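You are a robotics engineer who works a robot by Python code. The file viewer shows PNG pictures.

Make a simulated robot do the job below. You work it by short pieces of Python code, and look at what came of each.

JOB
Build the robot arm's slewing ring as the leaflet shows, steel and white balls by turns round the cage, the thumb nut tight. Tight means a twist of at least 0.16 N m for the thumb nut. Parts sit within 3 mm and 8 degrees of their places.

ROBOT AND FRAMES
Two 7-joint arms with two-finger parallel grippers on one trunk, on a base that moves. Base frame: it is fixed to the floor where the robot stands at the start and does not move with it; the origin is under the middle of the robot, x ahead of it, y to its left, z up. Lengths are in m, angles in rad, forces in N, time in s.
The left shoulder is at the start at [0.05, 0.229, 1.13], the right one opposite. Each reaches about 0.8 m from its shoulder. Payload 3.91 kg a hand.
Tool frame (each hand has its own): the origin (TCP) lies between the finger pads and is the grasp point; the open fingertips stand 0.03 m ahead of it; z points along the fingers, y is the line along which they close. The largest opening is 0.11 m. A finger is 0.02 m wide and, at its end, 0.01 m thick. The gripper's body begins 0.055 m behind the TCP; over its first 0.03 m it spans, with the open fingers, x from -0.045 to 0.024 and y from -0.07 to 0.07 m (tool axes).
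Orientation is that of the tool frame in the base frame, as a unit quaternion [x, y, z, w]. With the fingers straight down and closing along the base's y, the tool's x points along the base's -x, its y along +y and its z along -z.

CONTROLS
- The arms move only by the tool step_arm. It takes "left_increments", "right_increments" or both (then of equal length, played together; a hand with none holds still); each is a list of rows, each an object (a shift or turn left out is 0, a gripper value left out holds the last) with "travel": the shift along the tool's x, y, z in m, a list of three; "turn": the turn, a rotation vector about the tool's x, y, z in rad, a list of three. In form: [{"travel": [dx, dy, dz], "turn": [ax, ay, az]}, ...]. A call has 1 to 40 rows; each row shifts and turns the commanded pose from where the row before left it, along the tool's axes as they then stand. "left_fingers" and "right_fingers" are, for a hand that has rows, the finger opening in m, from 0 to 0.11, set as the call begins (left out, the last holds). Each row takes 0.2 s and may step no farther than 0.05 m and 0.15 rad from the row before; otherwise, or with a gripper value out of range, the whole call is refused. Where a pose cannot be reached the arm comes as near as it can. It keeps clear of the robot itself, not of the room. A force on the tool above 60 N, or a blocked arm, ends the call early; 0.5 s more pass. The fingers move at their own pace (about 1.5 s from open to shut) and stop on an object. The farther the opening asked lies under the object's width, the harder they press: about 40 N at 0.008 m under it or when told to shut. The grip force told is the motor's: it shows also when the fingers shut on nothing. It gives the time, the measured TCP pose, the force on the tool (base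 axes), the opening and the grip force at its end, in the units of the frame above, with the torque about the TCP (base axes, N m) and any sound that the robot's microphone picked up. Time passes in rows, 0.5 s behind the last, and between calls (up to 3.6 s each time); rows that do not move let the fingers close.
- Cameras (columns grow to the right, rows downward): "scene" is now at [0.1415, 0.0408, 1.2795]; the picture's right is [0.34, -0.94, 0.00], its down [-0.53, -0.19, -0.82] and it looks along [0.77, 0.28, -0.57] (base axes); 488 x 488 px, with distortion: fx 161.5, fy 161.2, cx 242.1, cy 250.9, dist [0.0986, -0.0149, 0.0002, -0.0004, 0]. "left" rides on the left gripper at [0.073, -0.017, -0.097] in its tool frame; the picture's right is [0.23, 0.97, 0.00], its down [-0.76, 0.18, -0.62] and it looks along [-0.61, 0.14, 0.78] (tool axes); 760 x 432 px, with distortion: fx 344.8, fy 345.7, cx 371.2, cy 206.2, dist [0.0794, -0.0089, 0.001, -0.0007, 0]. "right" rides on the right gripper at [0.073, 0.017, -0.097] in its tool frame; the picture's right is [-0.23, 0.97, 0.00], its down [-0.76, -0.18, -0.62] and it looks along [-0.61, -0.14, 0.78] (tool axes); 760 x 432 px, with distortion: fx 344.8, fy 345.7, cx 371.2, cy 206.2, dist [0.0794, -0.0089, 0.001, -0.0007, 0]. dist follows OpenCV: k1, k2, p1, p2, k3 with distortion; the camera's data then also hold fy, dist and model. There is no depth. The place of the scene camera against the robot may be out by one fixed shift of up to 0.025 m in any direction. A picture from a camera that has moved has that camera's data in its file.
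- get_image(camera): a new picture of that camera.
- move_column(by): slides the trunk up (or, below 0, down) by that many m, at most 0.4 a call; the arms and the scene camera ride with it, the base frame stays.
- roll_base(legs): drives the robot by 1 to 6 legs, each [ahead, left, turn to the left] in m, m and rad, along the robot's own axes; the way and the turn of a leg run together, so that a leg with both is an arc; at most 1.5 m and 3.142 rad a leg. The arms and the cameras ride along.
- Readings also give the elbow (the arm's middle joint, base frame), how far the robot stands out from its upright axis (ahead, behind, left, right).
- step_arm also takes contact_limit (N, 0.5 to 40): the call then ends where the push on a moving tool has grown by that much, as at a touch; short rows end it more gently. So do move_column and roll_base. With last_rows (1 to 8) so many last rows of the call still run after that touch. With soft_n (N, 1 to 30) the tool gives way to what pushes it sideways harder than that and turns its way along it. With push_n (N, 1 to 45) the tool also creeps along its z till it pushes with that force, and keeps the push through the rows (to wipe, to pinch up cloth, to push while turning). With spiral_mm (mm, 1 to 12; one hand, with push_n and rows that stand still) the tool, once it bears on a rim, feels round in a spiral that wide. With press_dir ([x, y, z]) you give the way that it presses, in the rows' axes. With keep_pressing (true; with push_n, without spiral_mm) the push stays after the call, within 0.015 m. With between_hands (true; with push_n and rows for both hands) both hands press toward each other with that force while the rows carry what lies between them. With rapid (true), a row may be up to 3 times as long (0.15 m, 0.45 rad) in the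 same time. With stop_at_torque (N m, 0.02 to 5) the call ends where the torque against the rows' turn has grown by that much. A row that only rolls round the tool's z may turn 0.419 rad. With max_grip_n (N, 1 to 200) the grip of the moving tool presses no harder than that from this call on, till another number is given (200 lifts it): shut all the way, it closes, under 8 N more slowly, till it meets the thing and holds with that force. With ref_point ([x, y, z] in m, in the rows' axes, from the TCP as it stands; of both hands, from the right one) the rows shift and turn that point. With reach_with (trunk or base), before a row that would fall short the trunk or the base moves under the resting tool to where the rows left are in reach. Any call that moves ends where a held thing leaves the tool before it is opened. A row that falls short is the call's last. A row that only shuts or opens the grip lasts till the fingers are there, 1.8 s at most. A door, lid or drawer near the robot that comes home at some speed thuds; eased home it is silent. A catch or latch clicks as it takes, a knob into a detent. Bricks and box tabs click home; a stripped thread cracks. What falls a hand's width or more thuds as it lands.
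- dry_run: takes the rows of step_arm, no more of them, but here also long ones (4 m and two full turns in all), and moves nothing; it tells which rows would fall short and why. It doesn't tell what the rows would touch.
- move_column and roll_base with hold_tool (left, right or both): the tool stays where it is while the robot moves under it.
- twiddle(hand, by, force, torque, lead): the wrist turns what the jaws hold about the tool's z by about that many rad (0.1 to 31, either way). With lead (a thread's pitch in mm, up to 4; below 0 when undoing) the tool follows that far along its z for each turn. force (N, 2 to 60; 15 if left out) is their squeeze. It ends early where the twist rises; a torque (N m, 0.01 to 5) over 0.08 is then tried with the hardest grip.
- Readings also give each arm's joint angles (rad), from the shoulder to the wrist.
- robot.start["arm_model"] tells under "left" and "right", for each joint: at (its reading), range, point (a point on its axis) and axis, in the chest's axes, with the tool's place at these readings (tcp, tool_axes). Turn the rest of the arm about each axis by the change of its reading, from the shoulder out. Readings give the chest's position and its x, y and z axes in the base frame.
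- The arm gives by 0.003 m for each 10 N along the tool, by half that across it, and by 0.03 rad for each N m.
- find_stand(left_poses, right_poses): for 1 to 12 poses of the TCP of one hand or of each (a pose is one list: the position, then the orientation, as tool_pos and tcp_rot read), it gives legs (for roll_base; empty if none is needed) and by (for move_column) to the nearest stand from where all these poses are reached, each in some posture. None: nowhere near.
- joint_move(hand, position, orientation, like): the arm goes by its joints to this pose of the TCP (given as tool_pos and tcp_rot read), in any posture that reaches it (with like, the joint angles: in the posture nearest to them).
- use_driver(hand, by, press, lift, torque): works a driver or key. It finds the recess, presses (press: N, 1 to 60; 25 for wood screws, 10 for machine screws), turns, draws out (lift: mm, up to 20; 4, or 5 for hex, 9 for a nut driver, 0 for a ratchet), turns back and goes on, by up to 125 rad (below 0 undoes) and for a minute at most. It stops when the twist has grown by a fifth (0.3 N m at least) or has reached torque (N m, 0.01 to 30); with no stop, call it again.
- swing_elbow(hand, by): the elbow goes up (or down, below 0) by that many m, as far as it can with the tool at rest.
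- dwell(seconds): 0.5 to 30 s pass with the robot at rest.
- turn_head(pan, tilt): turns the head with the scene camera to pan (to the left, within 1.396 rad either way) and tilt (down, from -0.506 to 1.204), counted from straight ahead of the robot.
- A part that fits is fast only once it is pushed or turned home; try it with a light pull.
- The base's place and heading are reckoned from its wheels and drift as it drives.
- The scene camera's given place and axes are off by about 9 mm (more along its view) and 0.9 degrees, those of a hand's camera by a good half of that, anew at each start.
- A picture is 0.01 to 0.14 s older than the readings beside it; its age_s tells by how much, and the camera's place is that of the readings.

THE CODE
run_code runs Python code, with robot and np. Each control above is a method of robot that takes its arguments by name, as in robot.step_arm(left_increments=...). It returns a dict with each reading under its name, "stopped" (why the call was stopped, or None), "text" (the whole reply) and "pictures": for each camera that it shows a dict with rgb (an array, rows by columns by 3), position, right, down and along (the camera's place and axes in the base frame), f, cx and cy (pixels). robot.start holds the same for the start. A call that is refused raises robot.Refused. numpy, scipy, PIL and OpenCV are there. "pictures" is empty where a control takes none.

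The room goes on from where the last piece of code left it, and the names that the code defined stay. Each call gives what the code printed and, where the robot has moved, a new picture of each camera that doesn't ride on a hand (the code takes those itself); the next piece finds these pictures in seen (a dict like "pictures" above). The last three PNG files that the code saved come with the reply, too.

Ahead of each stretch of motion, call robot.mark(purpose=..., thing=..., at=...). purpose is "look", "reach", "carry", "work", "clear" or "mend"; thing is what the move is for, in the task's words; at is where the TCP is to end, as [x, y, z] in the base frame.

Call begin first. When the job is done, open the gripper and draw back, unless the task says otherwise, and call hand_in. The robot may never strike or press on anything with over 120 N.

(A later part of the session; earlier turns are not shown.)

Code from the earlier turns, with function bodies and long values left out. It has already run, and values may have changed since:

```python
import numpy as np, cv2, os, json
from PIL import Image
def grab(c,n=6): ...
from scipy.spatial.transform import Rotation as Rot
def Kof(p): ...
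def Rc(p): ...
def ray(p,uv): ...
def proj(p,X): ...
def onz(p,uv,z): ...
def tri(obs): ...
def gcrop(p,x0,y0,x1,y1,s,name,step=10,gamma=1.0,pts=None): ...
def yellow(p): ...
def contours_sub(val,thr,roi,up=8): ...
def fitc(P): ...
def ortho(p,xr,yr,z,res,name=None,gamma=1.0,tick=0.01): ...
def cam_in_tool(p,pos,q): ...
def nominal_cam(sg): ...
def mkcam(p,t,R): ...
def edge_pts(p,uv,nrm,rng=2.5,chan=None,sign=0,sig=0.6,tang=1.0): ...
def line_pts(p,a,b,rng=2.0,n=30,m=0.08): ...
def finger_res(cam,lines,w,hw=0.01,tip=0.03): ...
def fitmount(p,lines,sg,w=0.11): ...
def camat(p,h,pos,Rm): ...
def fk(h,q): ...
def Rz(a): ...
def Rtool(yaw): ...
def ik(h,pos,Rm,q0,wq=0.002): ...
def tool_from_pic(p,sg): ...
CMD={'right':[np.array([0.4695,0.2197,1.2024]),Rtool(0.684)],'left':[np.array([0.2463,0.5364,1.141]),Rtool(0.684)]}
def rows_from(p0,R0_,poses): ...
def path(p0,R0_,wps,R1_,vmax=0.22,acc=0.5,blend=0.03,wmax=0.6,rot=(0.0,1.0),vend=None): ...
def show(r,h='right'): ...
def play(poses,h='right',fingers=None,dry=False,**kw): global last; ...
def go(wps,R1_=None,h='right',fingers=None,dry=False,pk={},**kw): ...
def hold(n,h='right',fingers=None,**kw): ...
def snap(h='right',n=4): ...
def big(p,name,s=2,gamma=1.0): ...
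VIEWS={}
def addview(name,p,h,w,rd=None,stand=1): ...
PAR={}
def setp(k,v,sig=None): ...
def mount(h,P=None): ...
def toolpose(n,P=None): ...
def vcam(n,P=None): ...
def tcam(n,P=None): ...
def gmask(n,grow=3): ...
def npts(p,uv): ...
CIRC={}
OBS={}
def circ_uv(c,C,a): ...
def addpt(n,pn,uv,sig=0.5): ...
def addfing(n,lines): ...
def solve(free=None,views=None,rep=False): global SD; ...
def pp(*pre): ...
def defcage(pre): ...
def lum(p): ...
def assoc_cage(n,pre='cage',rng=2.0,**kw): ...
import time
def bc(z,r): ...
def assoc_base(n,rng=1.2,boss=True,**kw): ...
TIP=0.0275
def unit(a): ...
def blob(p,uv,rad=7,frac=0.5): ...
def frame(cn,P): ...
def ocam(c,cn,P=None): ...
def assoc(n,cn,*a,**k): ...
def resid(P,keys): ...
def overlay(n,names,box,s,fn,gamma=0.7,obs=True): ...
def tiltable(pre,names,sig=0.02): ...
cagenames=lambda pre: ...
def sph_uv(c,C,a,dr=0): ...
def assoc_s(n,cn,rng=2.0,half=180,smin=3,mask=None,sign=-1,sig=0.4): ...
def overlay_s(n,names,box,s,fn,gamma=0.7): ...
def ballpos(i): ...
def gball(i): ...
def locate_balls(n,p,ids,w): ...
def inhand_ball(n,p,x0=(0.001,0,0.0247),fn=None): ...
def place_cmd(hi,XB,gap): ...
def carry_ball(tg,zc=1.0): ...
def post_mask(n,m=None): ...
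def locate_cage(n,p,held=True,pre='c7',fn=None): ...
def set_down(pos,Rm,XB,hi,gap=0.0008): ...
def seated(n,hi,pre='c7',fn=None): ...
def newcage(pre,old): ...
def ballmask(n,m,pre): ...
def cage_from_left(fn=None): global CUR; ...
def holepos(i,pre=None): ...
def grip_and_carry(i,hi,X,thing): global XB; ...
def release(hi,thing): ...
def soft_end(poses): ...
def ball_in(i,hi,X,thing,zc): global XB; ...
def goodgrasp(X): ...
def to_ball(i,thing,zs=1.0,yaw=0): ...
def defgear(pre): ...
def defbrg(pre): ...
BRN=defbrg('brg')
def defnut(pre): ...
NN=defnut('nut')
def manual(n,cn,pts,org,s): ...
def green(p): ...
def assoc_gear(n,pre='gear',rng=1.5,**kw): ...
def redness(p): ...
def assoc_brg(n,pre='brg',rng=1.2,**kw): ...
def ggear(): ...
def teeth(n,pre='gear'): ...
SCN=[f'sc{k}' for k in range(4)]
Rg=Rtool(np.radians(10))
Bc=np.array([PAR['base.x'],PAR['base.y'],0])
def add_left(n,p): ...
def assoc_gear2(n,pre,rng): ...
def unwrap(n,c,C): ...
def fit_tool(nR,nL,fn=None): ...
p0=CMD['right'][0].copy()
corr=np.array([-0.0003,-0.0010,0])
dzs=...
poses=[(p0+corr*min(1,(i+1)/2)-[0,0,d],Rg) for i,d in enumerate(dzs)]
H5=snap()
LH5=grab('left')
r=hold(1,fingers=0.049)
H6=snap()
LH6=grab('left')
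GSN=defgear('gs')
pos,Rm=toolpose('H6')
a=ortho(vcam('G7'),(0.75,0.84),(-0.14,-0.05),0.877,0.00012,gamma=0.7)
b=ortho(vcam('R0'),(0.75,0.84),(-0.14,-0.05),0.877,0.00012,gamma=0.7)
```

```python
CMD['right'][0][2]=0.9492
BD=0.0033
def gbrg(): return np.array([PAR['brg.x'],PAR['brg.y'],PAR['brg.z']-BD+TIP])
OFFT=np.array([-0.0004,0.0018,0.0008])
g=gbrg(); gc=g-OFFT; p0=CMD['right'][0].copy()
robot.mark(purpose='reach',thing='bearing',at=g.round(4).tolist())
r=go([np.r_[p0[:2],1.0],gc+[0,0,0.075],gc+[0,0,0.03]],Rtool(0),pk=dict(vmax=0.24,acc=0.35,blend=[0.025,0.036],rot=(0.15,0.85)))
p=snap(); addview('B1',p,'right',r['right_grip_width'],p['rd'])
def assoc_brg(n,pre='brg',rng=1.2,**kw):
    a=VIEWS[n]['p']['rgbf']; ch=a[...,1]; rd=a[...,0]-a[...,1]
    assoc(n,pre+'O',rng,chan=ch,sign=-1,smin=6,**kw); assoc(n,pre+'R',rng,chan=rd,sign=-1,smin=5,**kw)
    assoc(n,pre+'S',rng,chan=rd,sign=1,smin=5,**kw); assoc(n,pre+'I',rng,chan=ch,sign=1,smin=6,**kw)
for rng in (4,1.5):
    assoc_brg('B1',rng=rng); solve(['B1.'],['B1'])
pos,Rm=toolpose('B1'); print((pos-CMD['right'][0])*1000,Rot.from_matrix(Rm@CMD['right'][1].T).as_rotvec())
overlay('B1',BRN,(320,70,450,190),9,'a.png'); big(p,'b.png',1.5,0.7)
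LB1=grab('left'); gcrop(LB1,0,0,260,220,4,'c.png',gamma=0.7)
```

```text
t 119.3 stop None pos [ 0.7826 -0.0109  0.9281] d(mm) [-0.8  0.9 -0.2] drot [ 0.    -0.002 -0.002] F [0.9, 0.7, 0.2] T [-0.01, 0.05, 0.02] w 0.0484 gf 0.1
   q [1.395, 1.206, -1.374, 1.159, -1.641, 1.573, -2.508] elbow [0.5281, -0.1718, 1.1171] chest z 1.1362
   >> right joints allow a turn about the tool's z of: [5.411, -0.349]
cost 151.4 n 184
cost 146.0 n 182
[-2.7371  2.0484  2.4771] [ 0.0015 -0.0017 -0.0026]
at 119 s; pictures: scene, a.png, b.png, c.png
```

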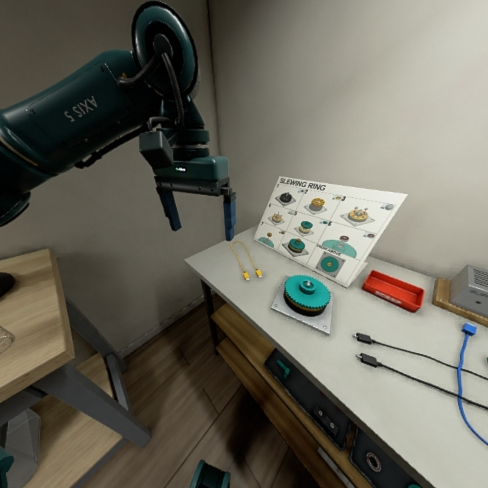

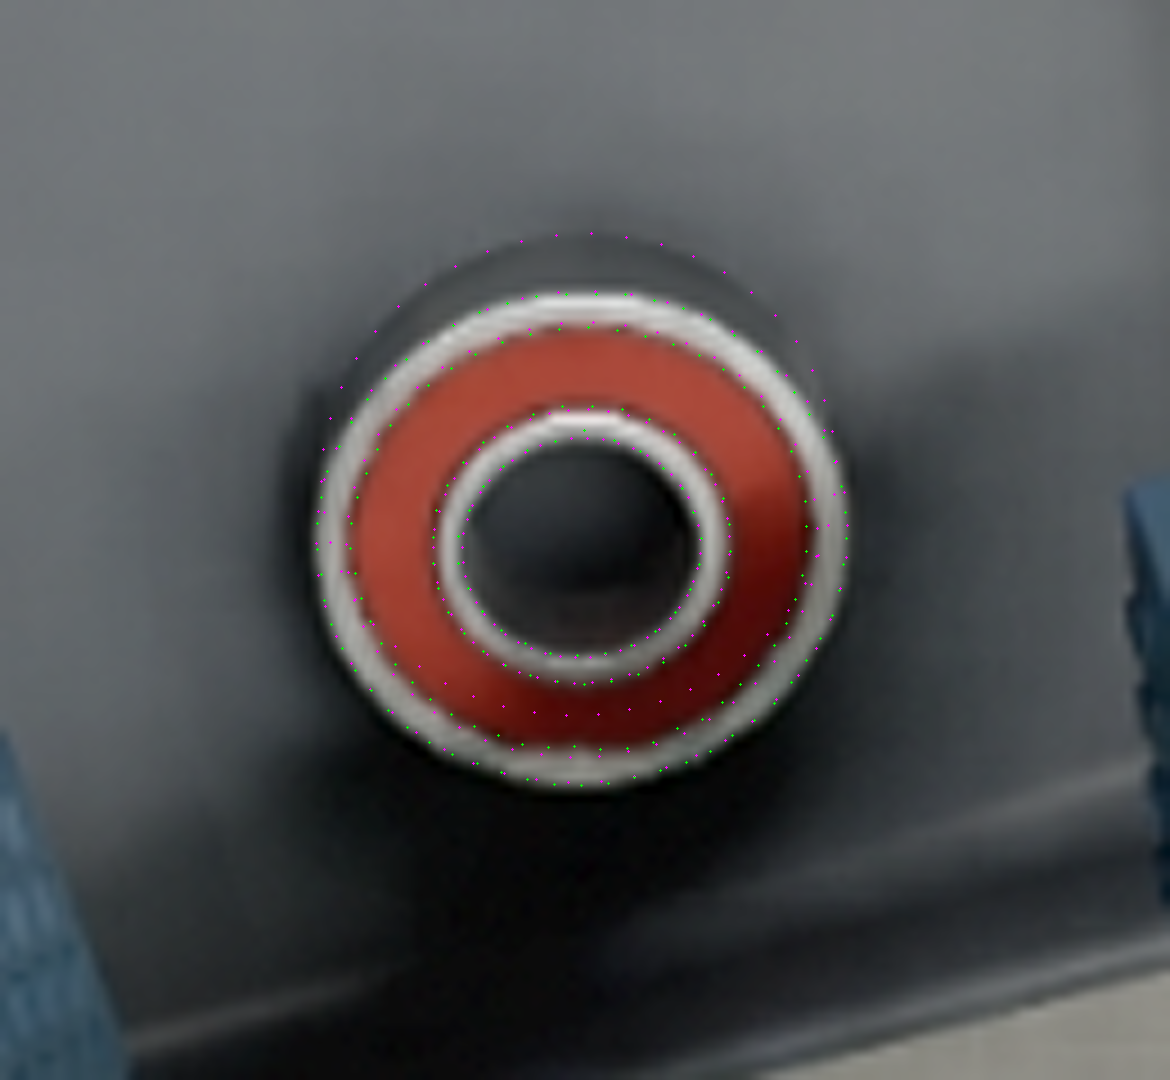

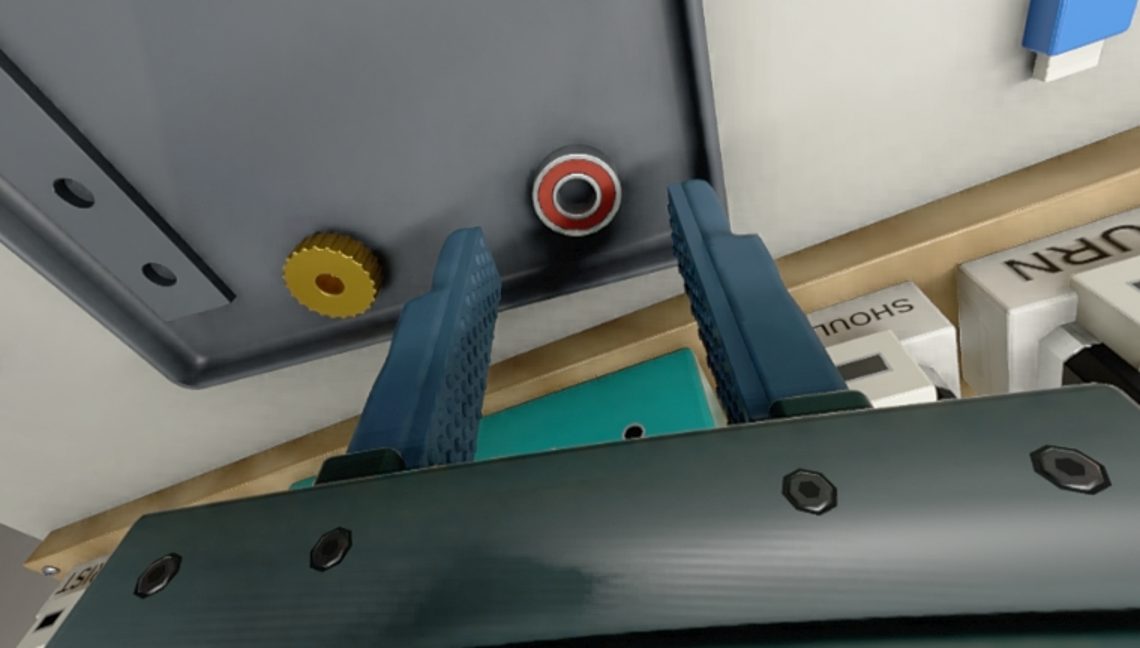

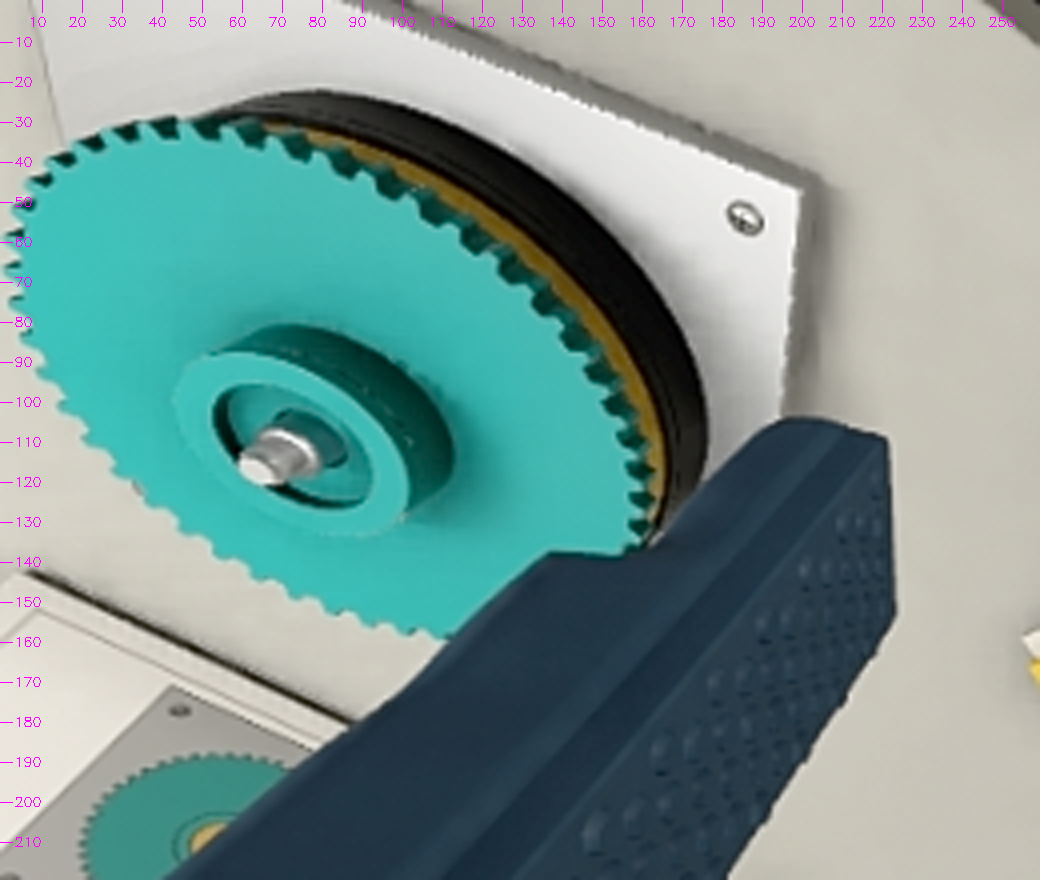

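```python
def assoc_brg(n,pre='brg',rng=1.2,**kw):
    a=VIEWS[n]['p']['rgbf']; ch=a[...,1]; b=n+'.bb'
    assoc(n,pre+'O',rng,chan=ch,sign=-1,smin=6,bias=(b,1),**kw); assoc(n,pre+'R',rng,chan=ch,sign=1,smin=5,bias=(b,-1),**kw)
    assoc(n,pre+'S',rng,chan=ch,sign=-1,smin=5,bias=(b,1),**kw); assoc(n,pre+'I',rng,chan=ch,sign=1,smin=6,bias=(b,-1),**kw)
def assoc_nut(n,pre='nut',rng=1.5):
    assoc(n,pre+'I',rng,chan=green(VIEWS[n]['p']),sign=1,smin=5)
TV=['R0','R1','L0','R2','R3','R8','R9','G1','G2','G3','G4','G5','G6','G7','H1','H2','B1']
for k in [k for k in OBS if k[1].startswith('brg')]: OBS.pop(k)
for k in [k for k in OBS if k[0] in ('H3',)]: OBS.pop(k)
PAR['nut.ri']=0.0044
for rng in (3,1.2):
    for n in ('G4','G5','H1','H2','B1'): assoc_brg(n,rng=min(rng,1.5))
    for n in ('G5','G6','G7','B1','R1','R0'): assoc_nut(n,rng=rng)
    CIRC['brgC']=lambda P:(P['brg.x'],P['brg.y'],P['brg.z'])
    addpt('R0','brgC',(522.7,247.5),0.5); addpt('R1','brgC',(127.5,156.3),0.5)
    t0=time.time(); solve(['brg.x','brg.y','brg.z','brg.r','nut.x','nut.y','nut.z','nut.ri','gear.','row.']+[n+'.' for n in TV[5:]],TV); print(time.time()-t0)
pp('brg.'); pp('nut.'); pp('gear.'); pp('row.')
for n in TV[5:]:
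    pos,Rm=toolpose(n); c=VIEWS[n]['p']['cmd']; print(n,((pos-c[0])*1000).round(2),(Rot.from_matrix(Rm@c[1].T).as_rotvec()*1000).round(1))
pos,Rm=toolpose('B1'); print('bearing in tool',Rm.T@(np.array(CIRC['brgC'](PAR))-pos)*1000)
overlay('B1',BRN+NN,(170,70,450,230),5,'a.png')
```

```text
cost 929.4 n 4593
15.53106689453125
cost 931.2 n 4592
10.826555252075195
brg.x=783.46(0.16)  brg.y=-10.27(0.12)  brg.z=874.26(0.15)  brg.ro=13.82(0.06)  brg.rro=12.37(0.06)  brg.rri=7.53(0.06)  brg.ri=6.31(0.06)  brg.h=7.42(nan)
nut.x=792.71(0.15)  nut.y=-97.65(0.07)  nut.z=881.26(0.13)  nut.ro=14.50(nan)  nut.ri=4.43(0.02)  nut.h=12.00(nan)
gear.x=703.26(0.09)  gear.y=-55.14(0.05)  gear.z=895.08(0.10)  gear.rh=20.71(0.03)  gear.rp=14.32(0.03)  gear.dp=4.83(0.03)  gear.rb=6.63(0.01)  gear.hh=17.47(0.03)
row.x=559.41(0.06)  row.y=-177.47(0.08)  row.z=877.57(0.13)  row.dx=31.82(0.02)  row.dy=2.72(0.01)  row.r=7.94(0.01)
R8 [-0.64  1.24 -0.28] [2.6 3.1 3.7]
R9 [ 0.43  1.3  -0.02] [1.2 0.3 3.7]
G1 [0.69 1.4  0.28] [2.8 1.8 6.7]
G2 [0.16 1.44 0.36] [1.5 2.7 0.6]
G3 [0.71 1.52 0.29] [-3.5  0.4  2.4]
G4 [ 0.07  2.56 -0.09] [ 2.2  0.4 -1.6]
G5 [-0.56  1.72  0.33] [ 4.6 -0.3  0.7]
G6 [-0.36  1.24  0.74] [1.6 2.6 0.9]
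G7 [-0.22  1.5   1.52] [-4.8  1.   4.1]
H1 [-0.04  1.89  0.61] [ 5.9  1.6 -2.5]
H2 [-0.22  1.55  1.21] [ 5.2  1.8 -1. ]
B1 [-1.59  1.64  0.64] [ 1.2 -1.7 -2.6]
bearing in tool [-1.6023 -0.2225 54.6435]
at 119 s; pictures: a.png
```

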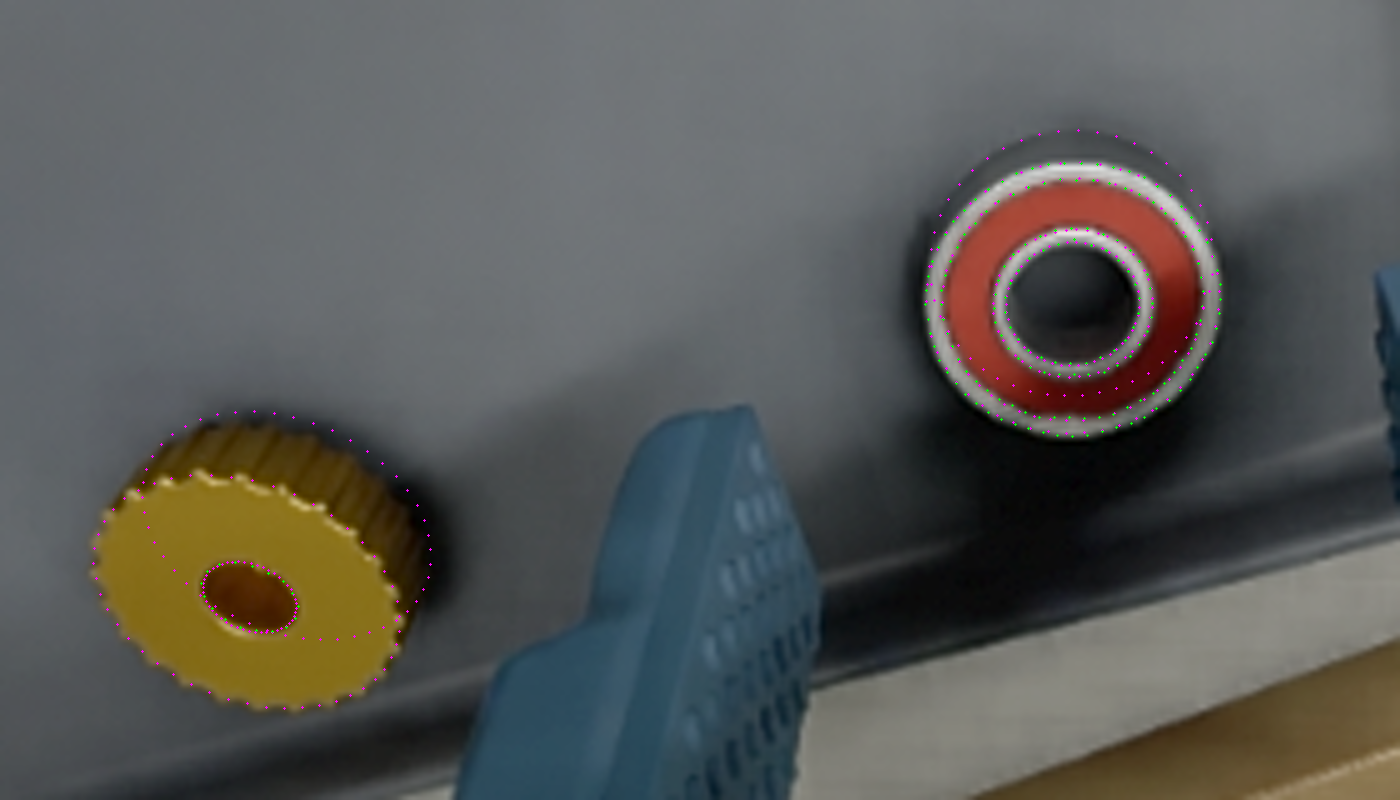

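```python
e=pos-CMD['right'][0]; e[0]=-0.0012
r=go([gbrg()-e],fingers=0.037,pk=dict(vmax=0.05,acc=0.13))
p=snap(); addview('B2',p,'right',r['right_grip_width'],p['rd'])
for rng in (4,1.3):
    assoc_brg('B2',rng=rng) if rng<2 else (assoc('B2','brgO',rng,chan=green(p),sign=-1,smin=6,arc=(180,100)),assoc('B2','brgI',rng,chan=green(p),sign=1,smin=6))
    assoc_nut('B2',rng=rng); solve(['B2.'],['B2'])
pos,Rm=toolpose('B2'); print((pos-CMD['right'][0])*1000,Rot.from_matrix(Rm@CMD['right'][1].T).as_rotvec())
print('bearing in tool',Rm.T@(np.array(CIRC['brgC'](PAR))-pos)*1000)
overlay('B2',BRN+NN,(130,90,480,280),4,'a.png')
```

```text
t 120.5 stop None pos [ 0.785  -0.0104  0.8977] d(mm) [ 0.3  1.5 -0.1] drot [ 0.    -0.002 -0.002] F [-0.3, -0.4, 0.0] T [0.01, 0.01, 0.05] w 0.0366 gf 0.1
   q [1.333, 1.194, -1.384, 1.138, -1.635, 1.501, -2.517] elbow [0.5257, -0.1663, 1.1092] chest z 1.1362
   >> right joints allow a turn about the tool's z of: [5.411, -0.349]
cost 42.4 n 98
cost 43.8 n 226
[-1.2418  1.9342  0.9624] [ 0.0011 -0.0022 -0.0018]
bearing in tool [ 0.0105 -0.3166 24.5248]
at 121 s; pictures: scene, a.png
```

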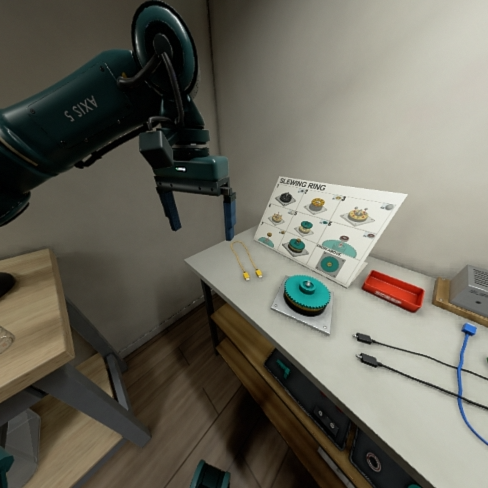

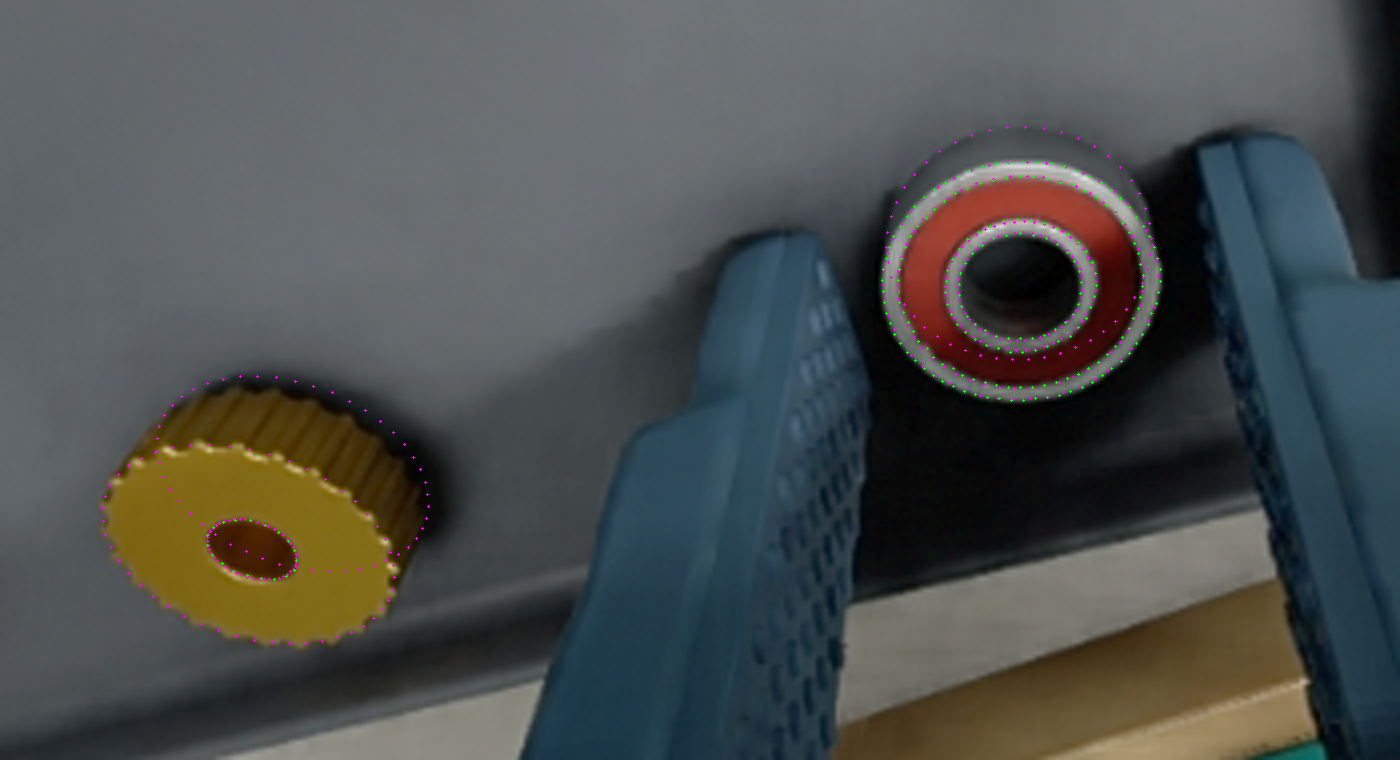

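```python
r=hold(1,fingers=0.0,max_grip_n=20)
assert 0.025<r['right_grip_width']<0.029
def inhand_brg(n,p,X0,pre):
    addview(n,p,'right',p['rd']['right_grip_width'],p['rd']); pos,Rm=toolpose(n)
    c=pos+Rm@X0
    setp(pre+'.x',c[0]); setp(pre+'.y',c[1]); setp(pre+'.z',c[2],0.0003); N=defbrg(pre); tiltable(pre,N,0.02)
    for rng in (1.6,1.0):
        assoc_brg(n,pre,rng=rng); solve([pre+'.',n+'.bb'],[n])
    X=Rm.T@(np.array([PAR[pre+'.'+k] for k in 'xyz'])-pos); ax=Rm.T@frame(N[0],PAR)[0][:,2]
    print('in hand',X*1000,'axis',ax); 
    for k in [k for k in OBS if k[0]==n]: OBS.pop(k)
    return X,N
XR,N=inhand_brg('B3',snap(),np.array([0,0,0.0245]),'b3')
overlay('B3',N,(320,100,450,210),6,'c.png')
assert abs(XR[0])<0.001
tg=Bc-(Rg@XR)*[1,1,0]+[0,0,0.9815]-np.array([0.0,0.0016,0.0012])
robot.mark(purpose='carry',thing='bearing',at=[round(Bc[0],4),round(Bc[1],4),0.9615])
p0=CMD['right'][0].copy()
r=go([np.r_[p0[:2],0.99],np.r_[tg[:2],1.015],tg],Rg,pk=dict(vmax=0.24,acc=0.35,blend=[0.06,0.027],rot=(0.1,0.85)))
B4=snap(); LB4=grab('left'); big(B4,'a.png',gamma=0.7); gcrop(LB4,0,0,260,220,5,'b.png',gamma=0.7)
```

```text
t 121.5 stop None pos [ 0.7849 -0.0105  0.8978] d(mm) [ 0.2  1.4 -0. ] drot [ 0.    -0.004 -0.002] F [-0.2, 0.7, 0.3] T [0.07, 0.0, 0.04] w 0.0269 gf 16.6
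   q [1.333, 1.194, -1.384, 1.138, -1.635, 1.501, -2.517] elbow [0.5257, -0.1663, 1.1092] chest z 1.1362
   >> right joints allow a turn about the tool's z of: [5.411, -0.349]
cost 27.9 n 160
cost 27.1 n 160
in hand [-0.0874 -0.072  24.5803] axis [-0.0044 -0.0054 -1.    ]
t 125.3 stop None pos [0.4864 0.4256 0.9809] d(mm) [0.5 0.6 0.6] drot [0.002 0.002 0.004] F [-0.9, -0.2, -0.1] T [0.04, 0.03, -0.01] w 0.0269 gf 16.5
   q [1.543, 0.192, -1.388, 1.25, -1.655, 1.726, -1.585] elbow [0.5151, 0.1311, 1.1269] chest z 1.1303
   >> right joints allow a turn about the tool's z of: [4.538, -1.396]
at 125 s; pictures: scene, c.png, a.png, b.png
```

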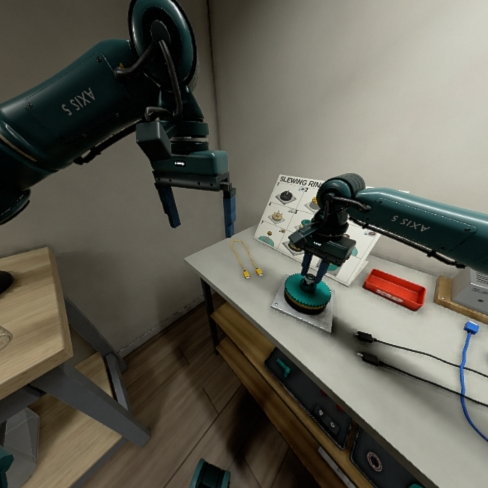

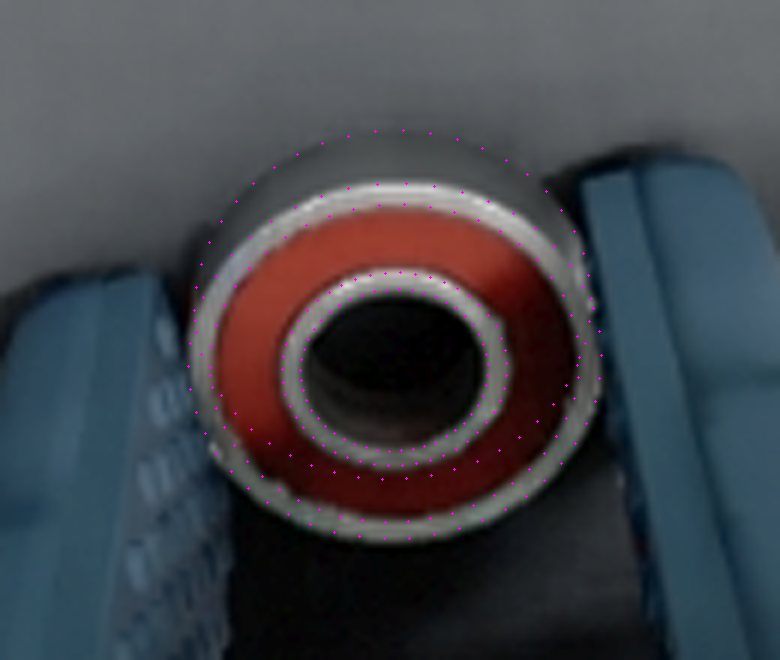

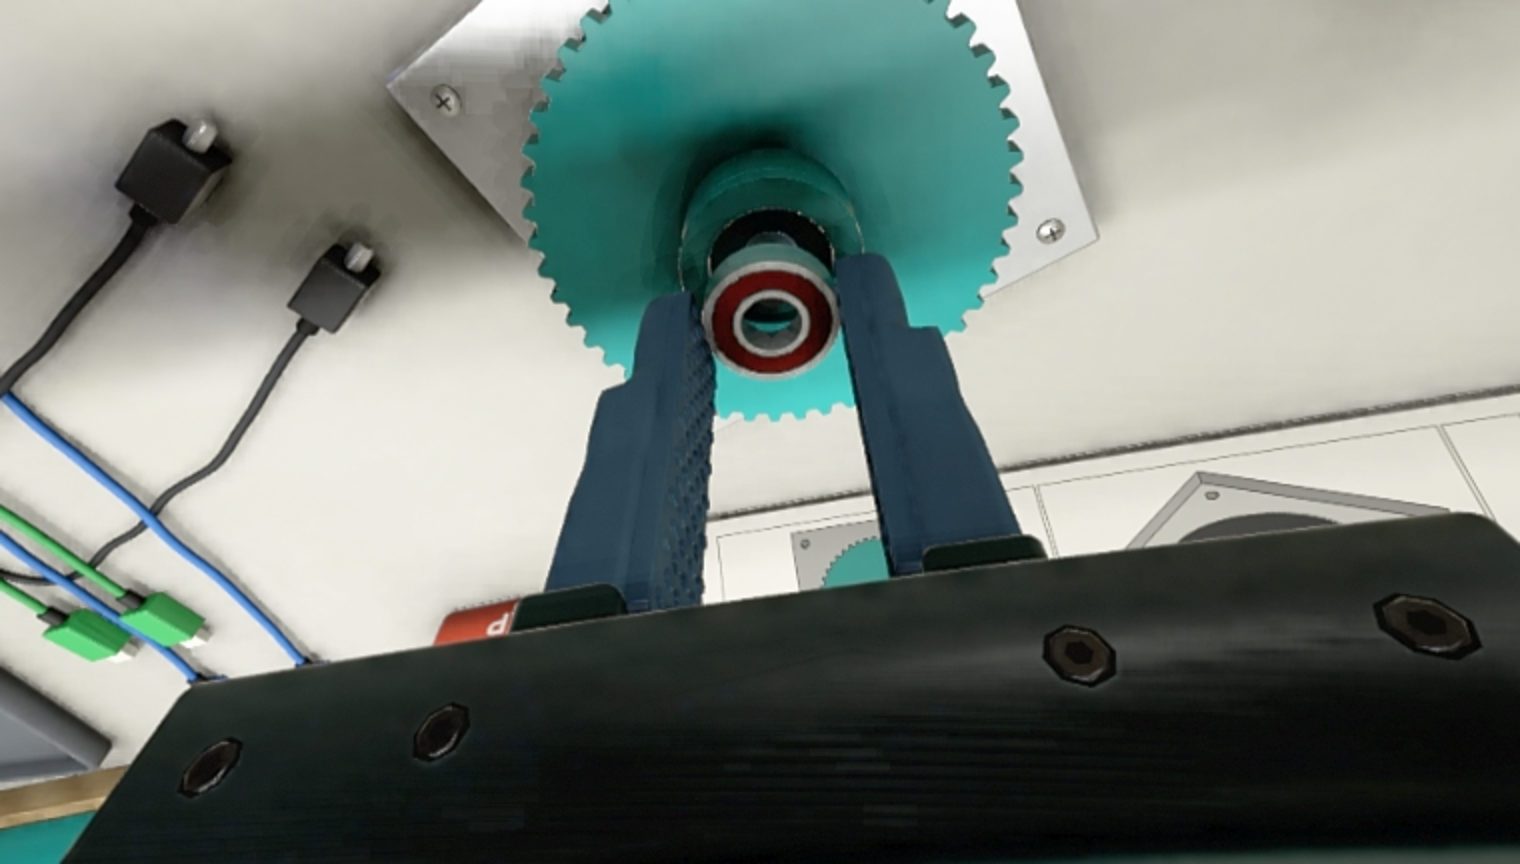

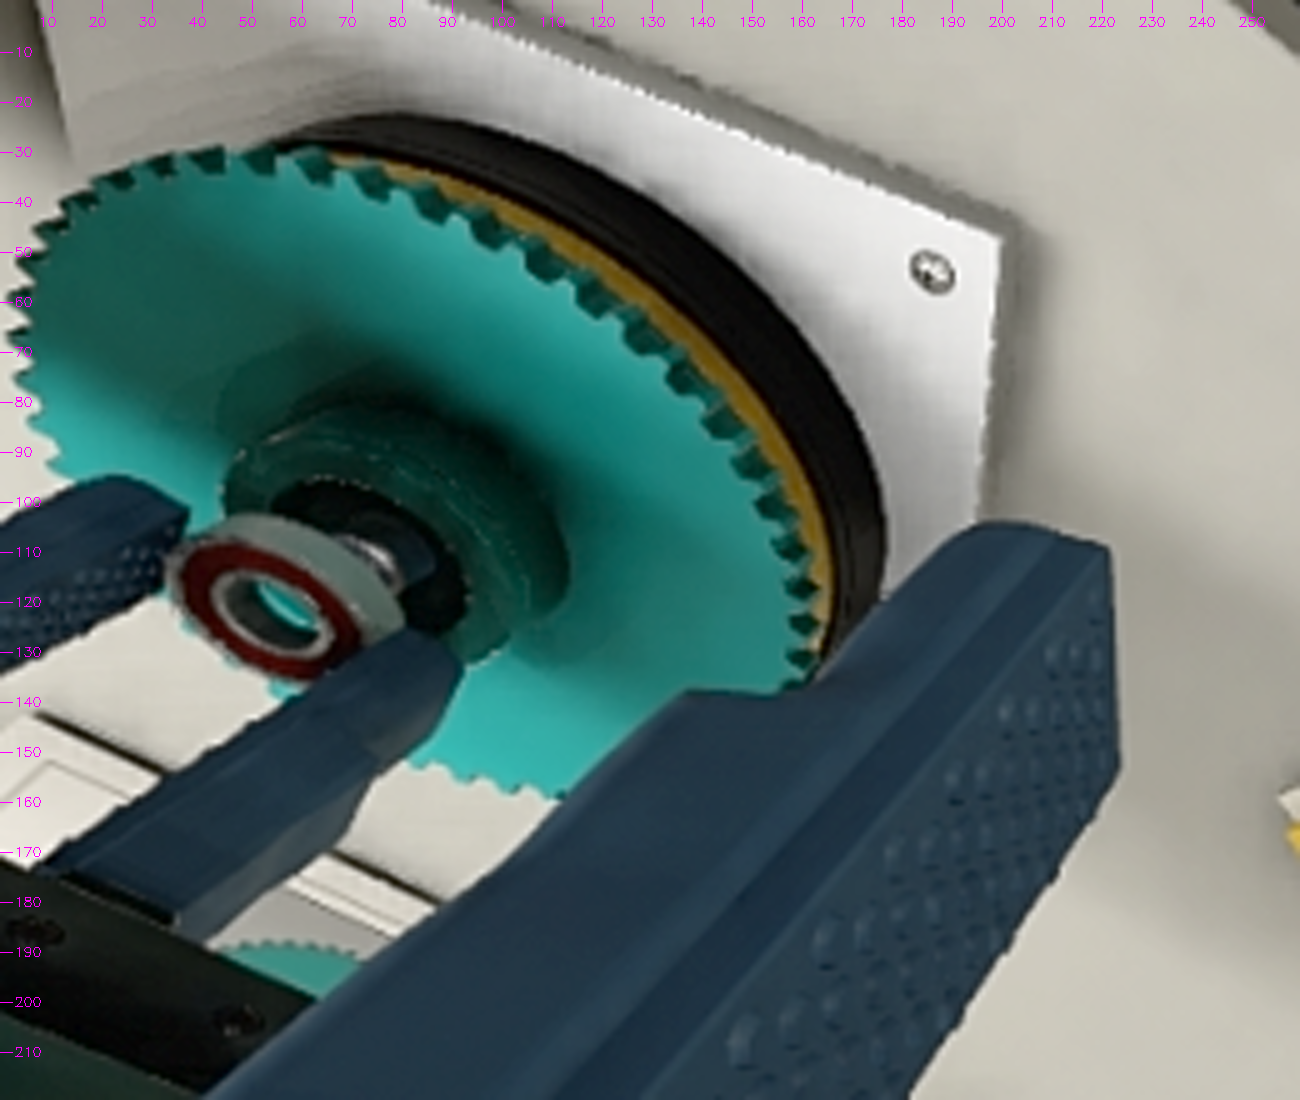

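```python
def locate_held_brg(nR,pR,nL,pL,pre):
    addview(nR,pR,'right',pR['rd']['right_grip_width'],pR['rd']); add_left(nL,pL)
    for rng in (3,1.3):
        assoc(nR,'sc2',rng,smin=3); assoc(nR,'sc0',rng,smin=3); solve([nR+'.'],[nR])
    pos,Rm=toolpose(nR); c=pos+Rm@XR; print('from screws only',(c-Bc)*1000,'tool-cmd',(pos-CMD['right'][0])*1000)
    for k,v in zip('xyz',c): setp(pre+'.'+k,v)
    N=defbrg(pre); tiltable(pre,N,0.01)
    for rng in (1.6,1.0):
        assoc_brg(nR,pre,rng=rng); assoc_brg(nL,pre,rng=rng); solve([pre+'.',nR+'.',nL+'.'],[nR,nL])
    pp(pre+'.'); pos,Rm=toolpose(nR); c=np.array([PAR[pre+'.'+k] for k in 'xyz'])
    print('joint',(c-Bc)*1000,'in hand',Rm.T@(c-pos)*1000,'tool-cmd',(pos-CMD['right'][0])*1000)
    overlay(nR,N+SCN+['gsP','gsT','bT'],(200,20,560,220),4,'a.png',0.6); overlay(nL,N+['gsP','gsT'],(20,70,120,150),10,'b.png',0.6)
    return c
cb=locate_held_brg('B4',B4,'LB4',LB4,'b4')
```

```text
cost 6.0 n 71
cost 6.2 n 71
cost 56.9 n 38
cost 33.0 n 40
from screws only [  0.631   -0.7446 956.4266] tool-cmd [0.6075 0.7879 0.7069]
cost 130.0 n 316
cost 102.2 n 312
b4.x=487.21(0.20)  b4.y=425.93(0.10)  b4.z=955.84(0.28)  b4.tx=1.15(4.80)  b4.ty=-4.53(4.78)
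joint [  1.1838  -0.6214 955.8367] in hand [-0.5802 -0.1685 25.2428] tool-cmd [0.6694 0.9387 0.7793]
at 125 s; pictures: a.png, b.png
```

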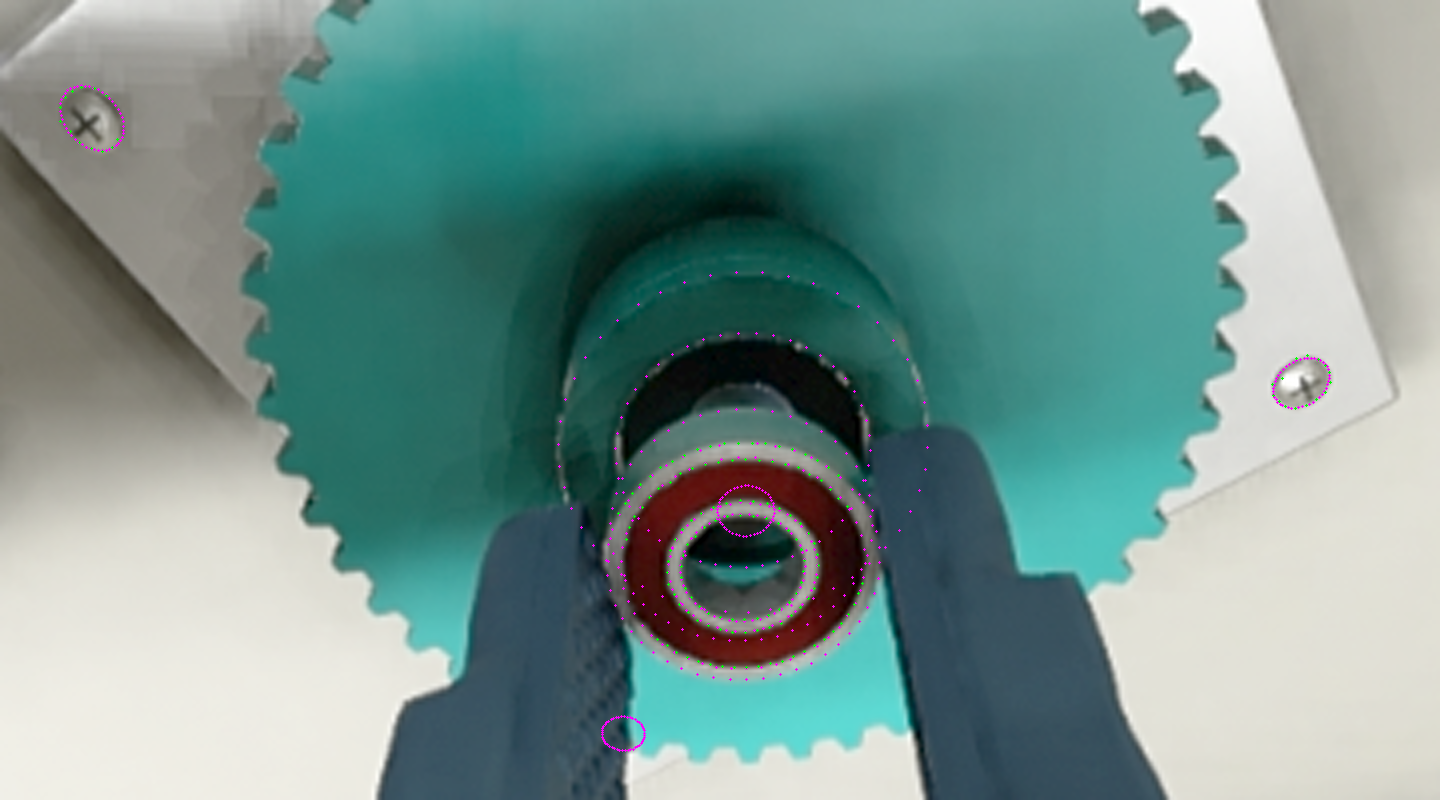

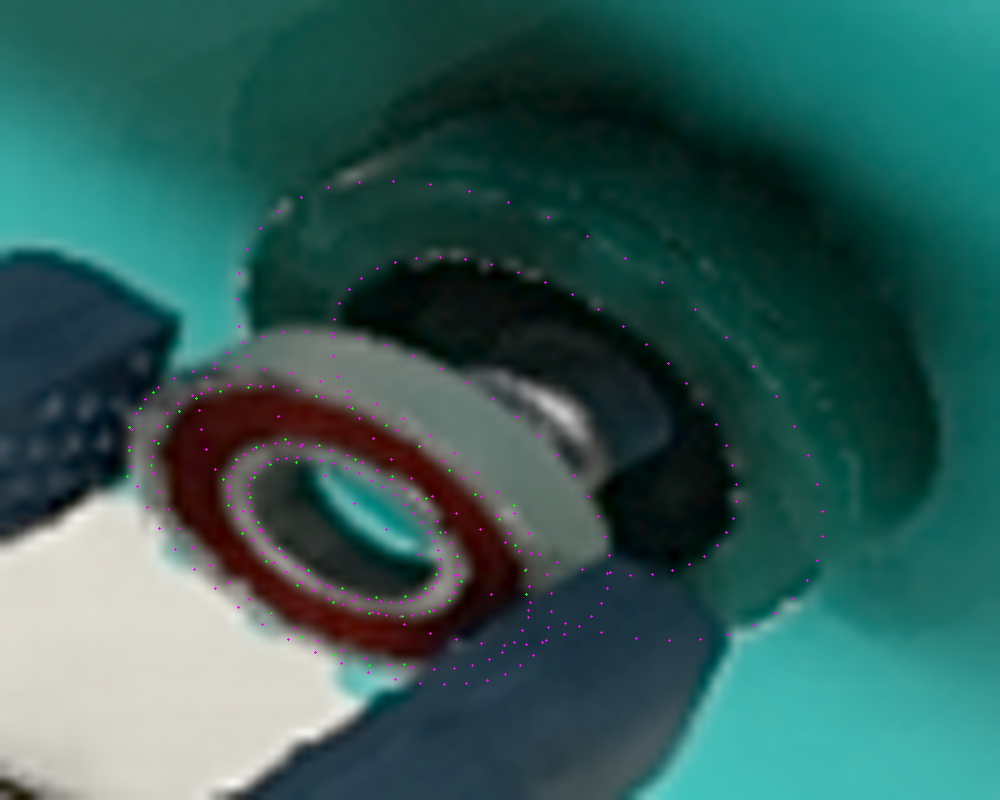

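```python
p0=CMD['right'][0].copy(); corr=np.array([-0.0009,0.0007,0])
poses=[(p0+corr*f-[0,0,d],Rg) for f,d in ((0.6,0.0012),(1,0.004),(1,0.0075),(1,0.0098),(1,0.0105))]
r=play(poses)
B5=snap(); LB5=grab('left')
cb=locate_held_brg('B5',B5,'LB5',LB5,'b5')
gcrop(B5,330,110,440,210,10,'c.png',gamma=0.7,pts=circ_uv(vcam('B5'),CIRC['bT'](PAR),np.linspace(0,6.28,24)))
```

```text
t 126.6 stop None pos [0.4853 0.4275 0.9699] d(mm) [0.3 1.8 0.1] drot [0.002 0.    0.004] F [1.3, -0.4, -1.1] T [-0.02, -0.01, -0.02] w 0.0269 gf 16.9
   q [1.525, 0.192, -1.398, 1.253, -1.665, 1.71, -1.583] elbow [0.5144, 0.1294, 1.121] chest z 1.1303
   >> right joints allow a turn about the tool's z of: [4.538, -1.396]
cost 4.9 n 71
cost 5.5 n 71
cost 73.5 n 40
cost 32.8 n 40
from screws only [ -0.3655  -0.3606 946.1789] tool-cmd [0.5289 0.5226 0.9592]
cost 109.5 n 334
cost 98.0 n 330
b5.x=486.22(0.19)  b5.y=426.38(0.09)  b5.z=945.55(0.26)  b5.tx=3.56(4.66)  b5.ty=-3.13(4.41)
joint [  0.189   -0.1724 945.5538] in hand [-0.5691 -0.1688 25.2359] tool-cmd [0.6046 0.7546 0.9898]
at 127 s; pictures: scene, a.png, b.png, c.png
```

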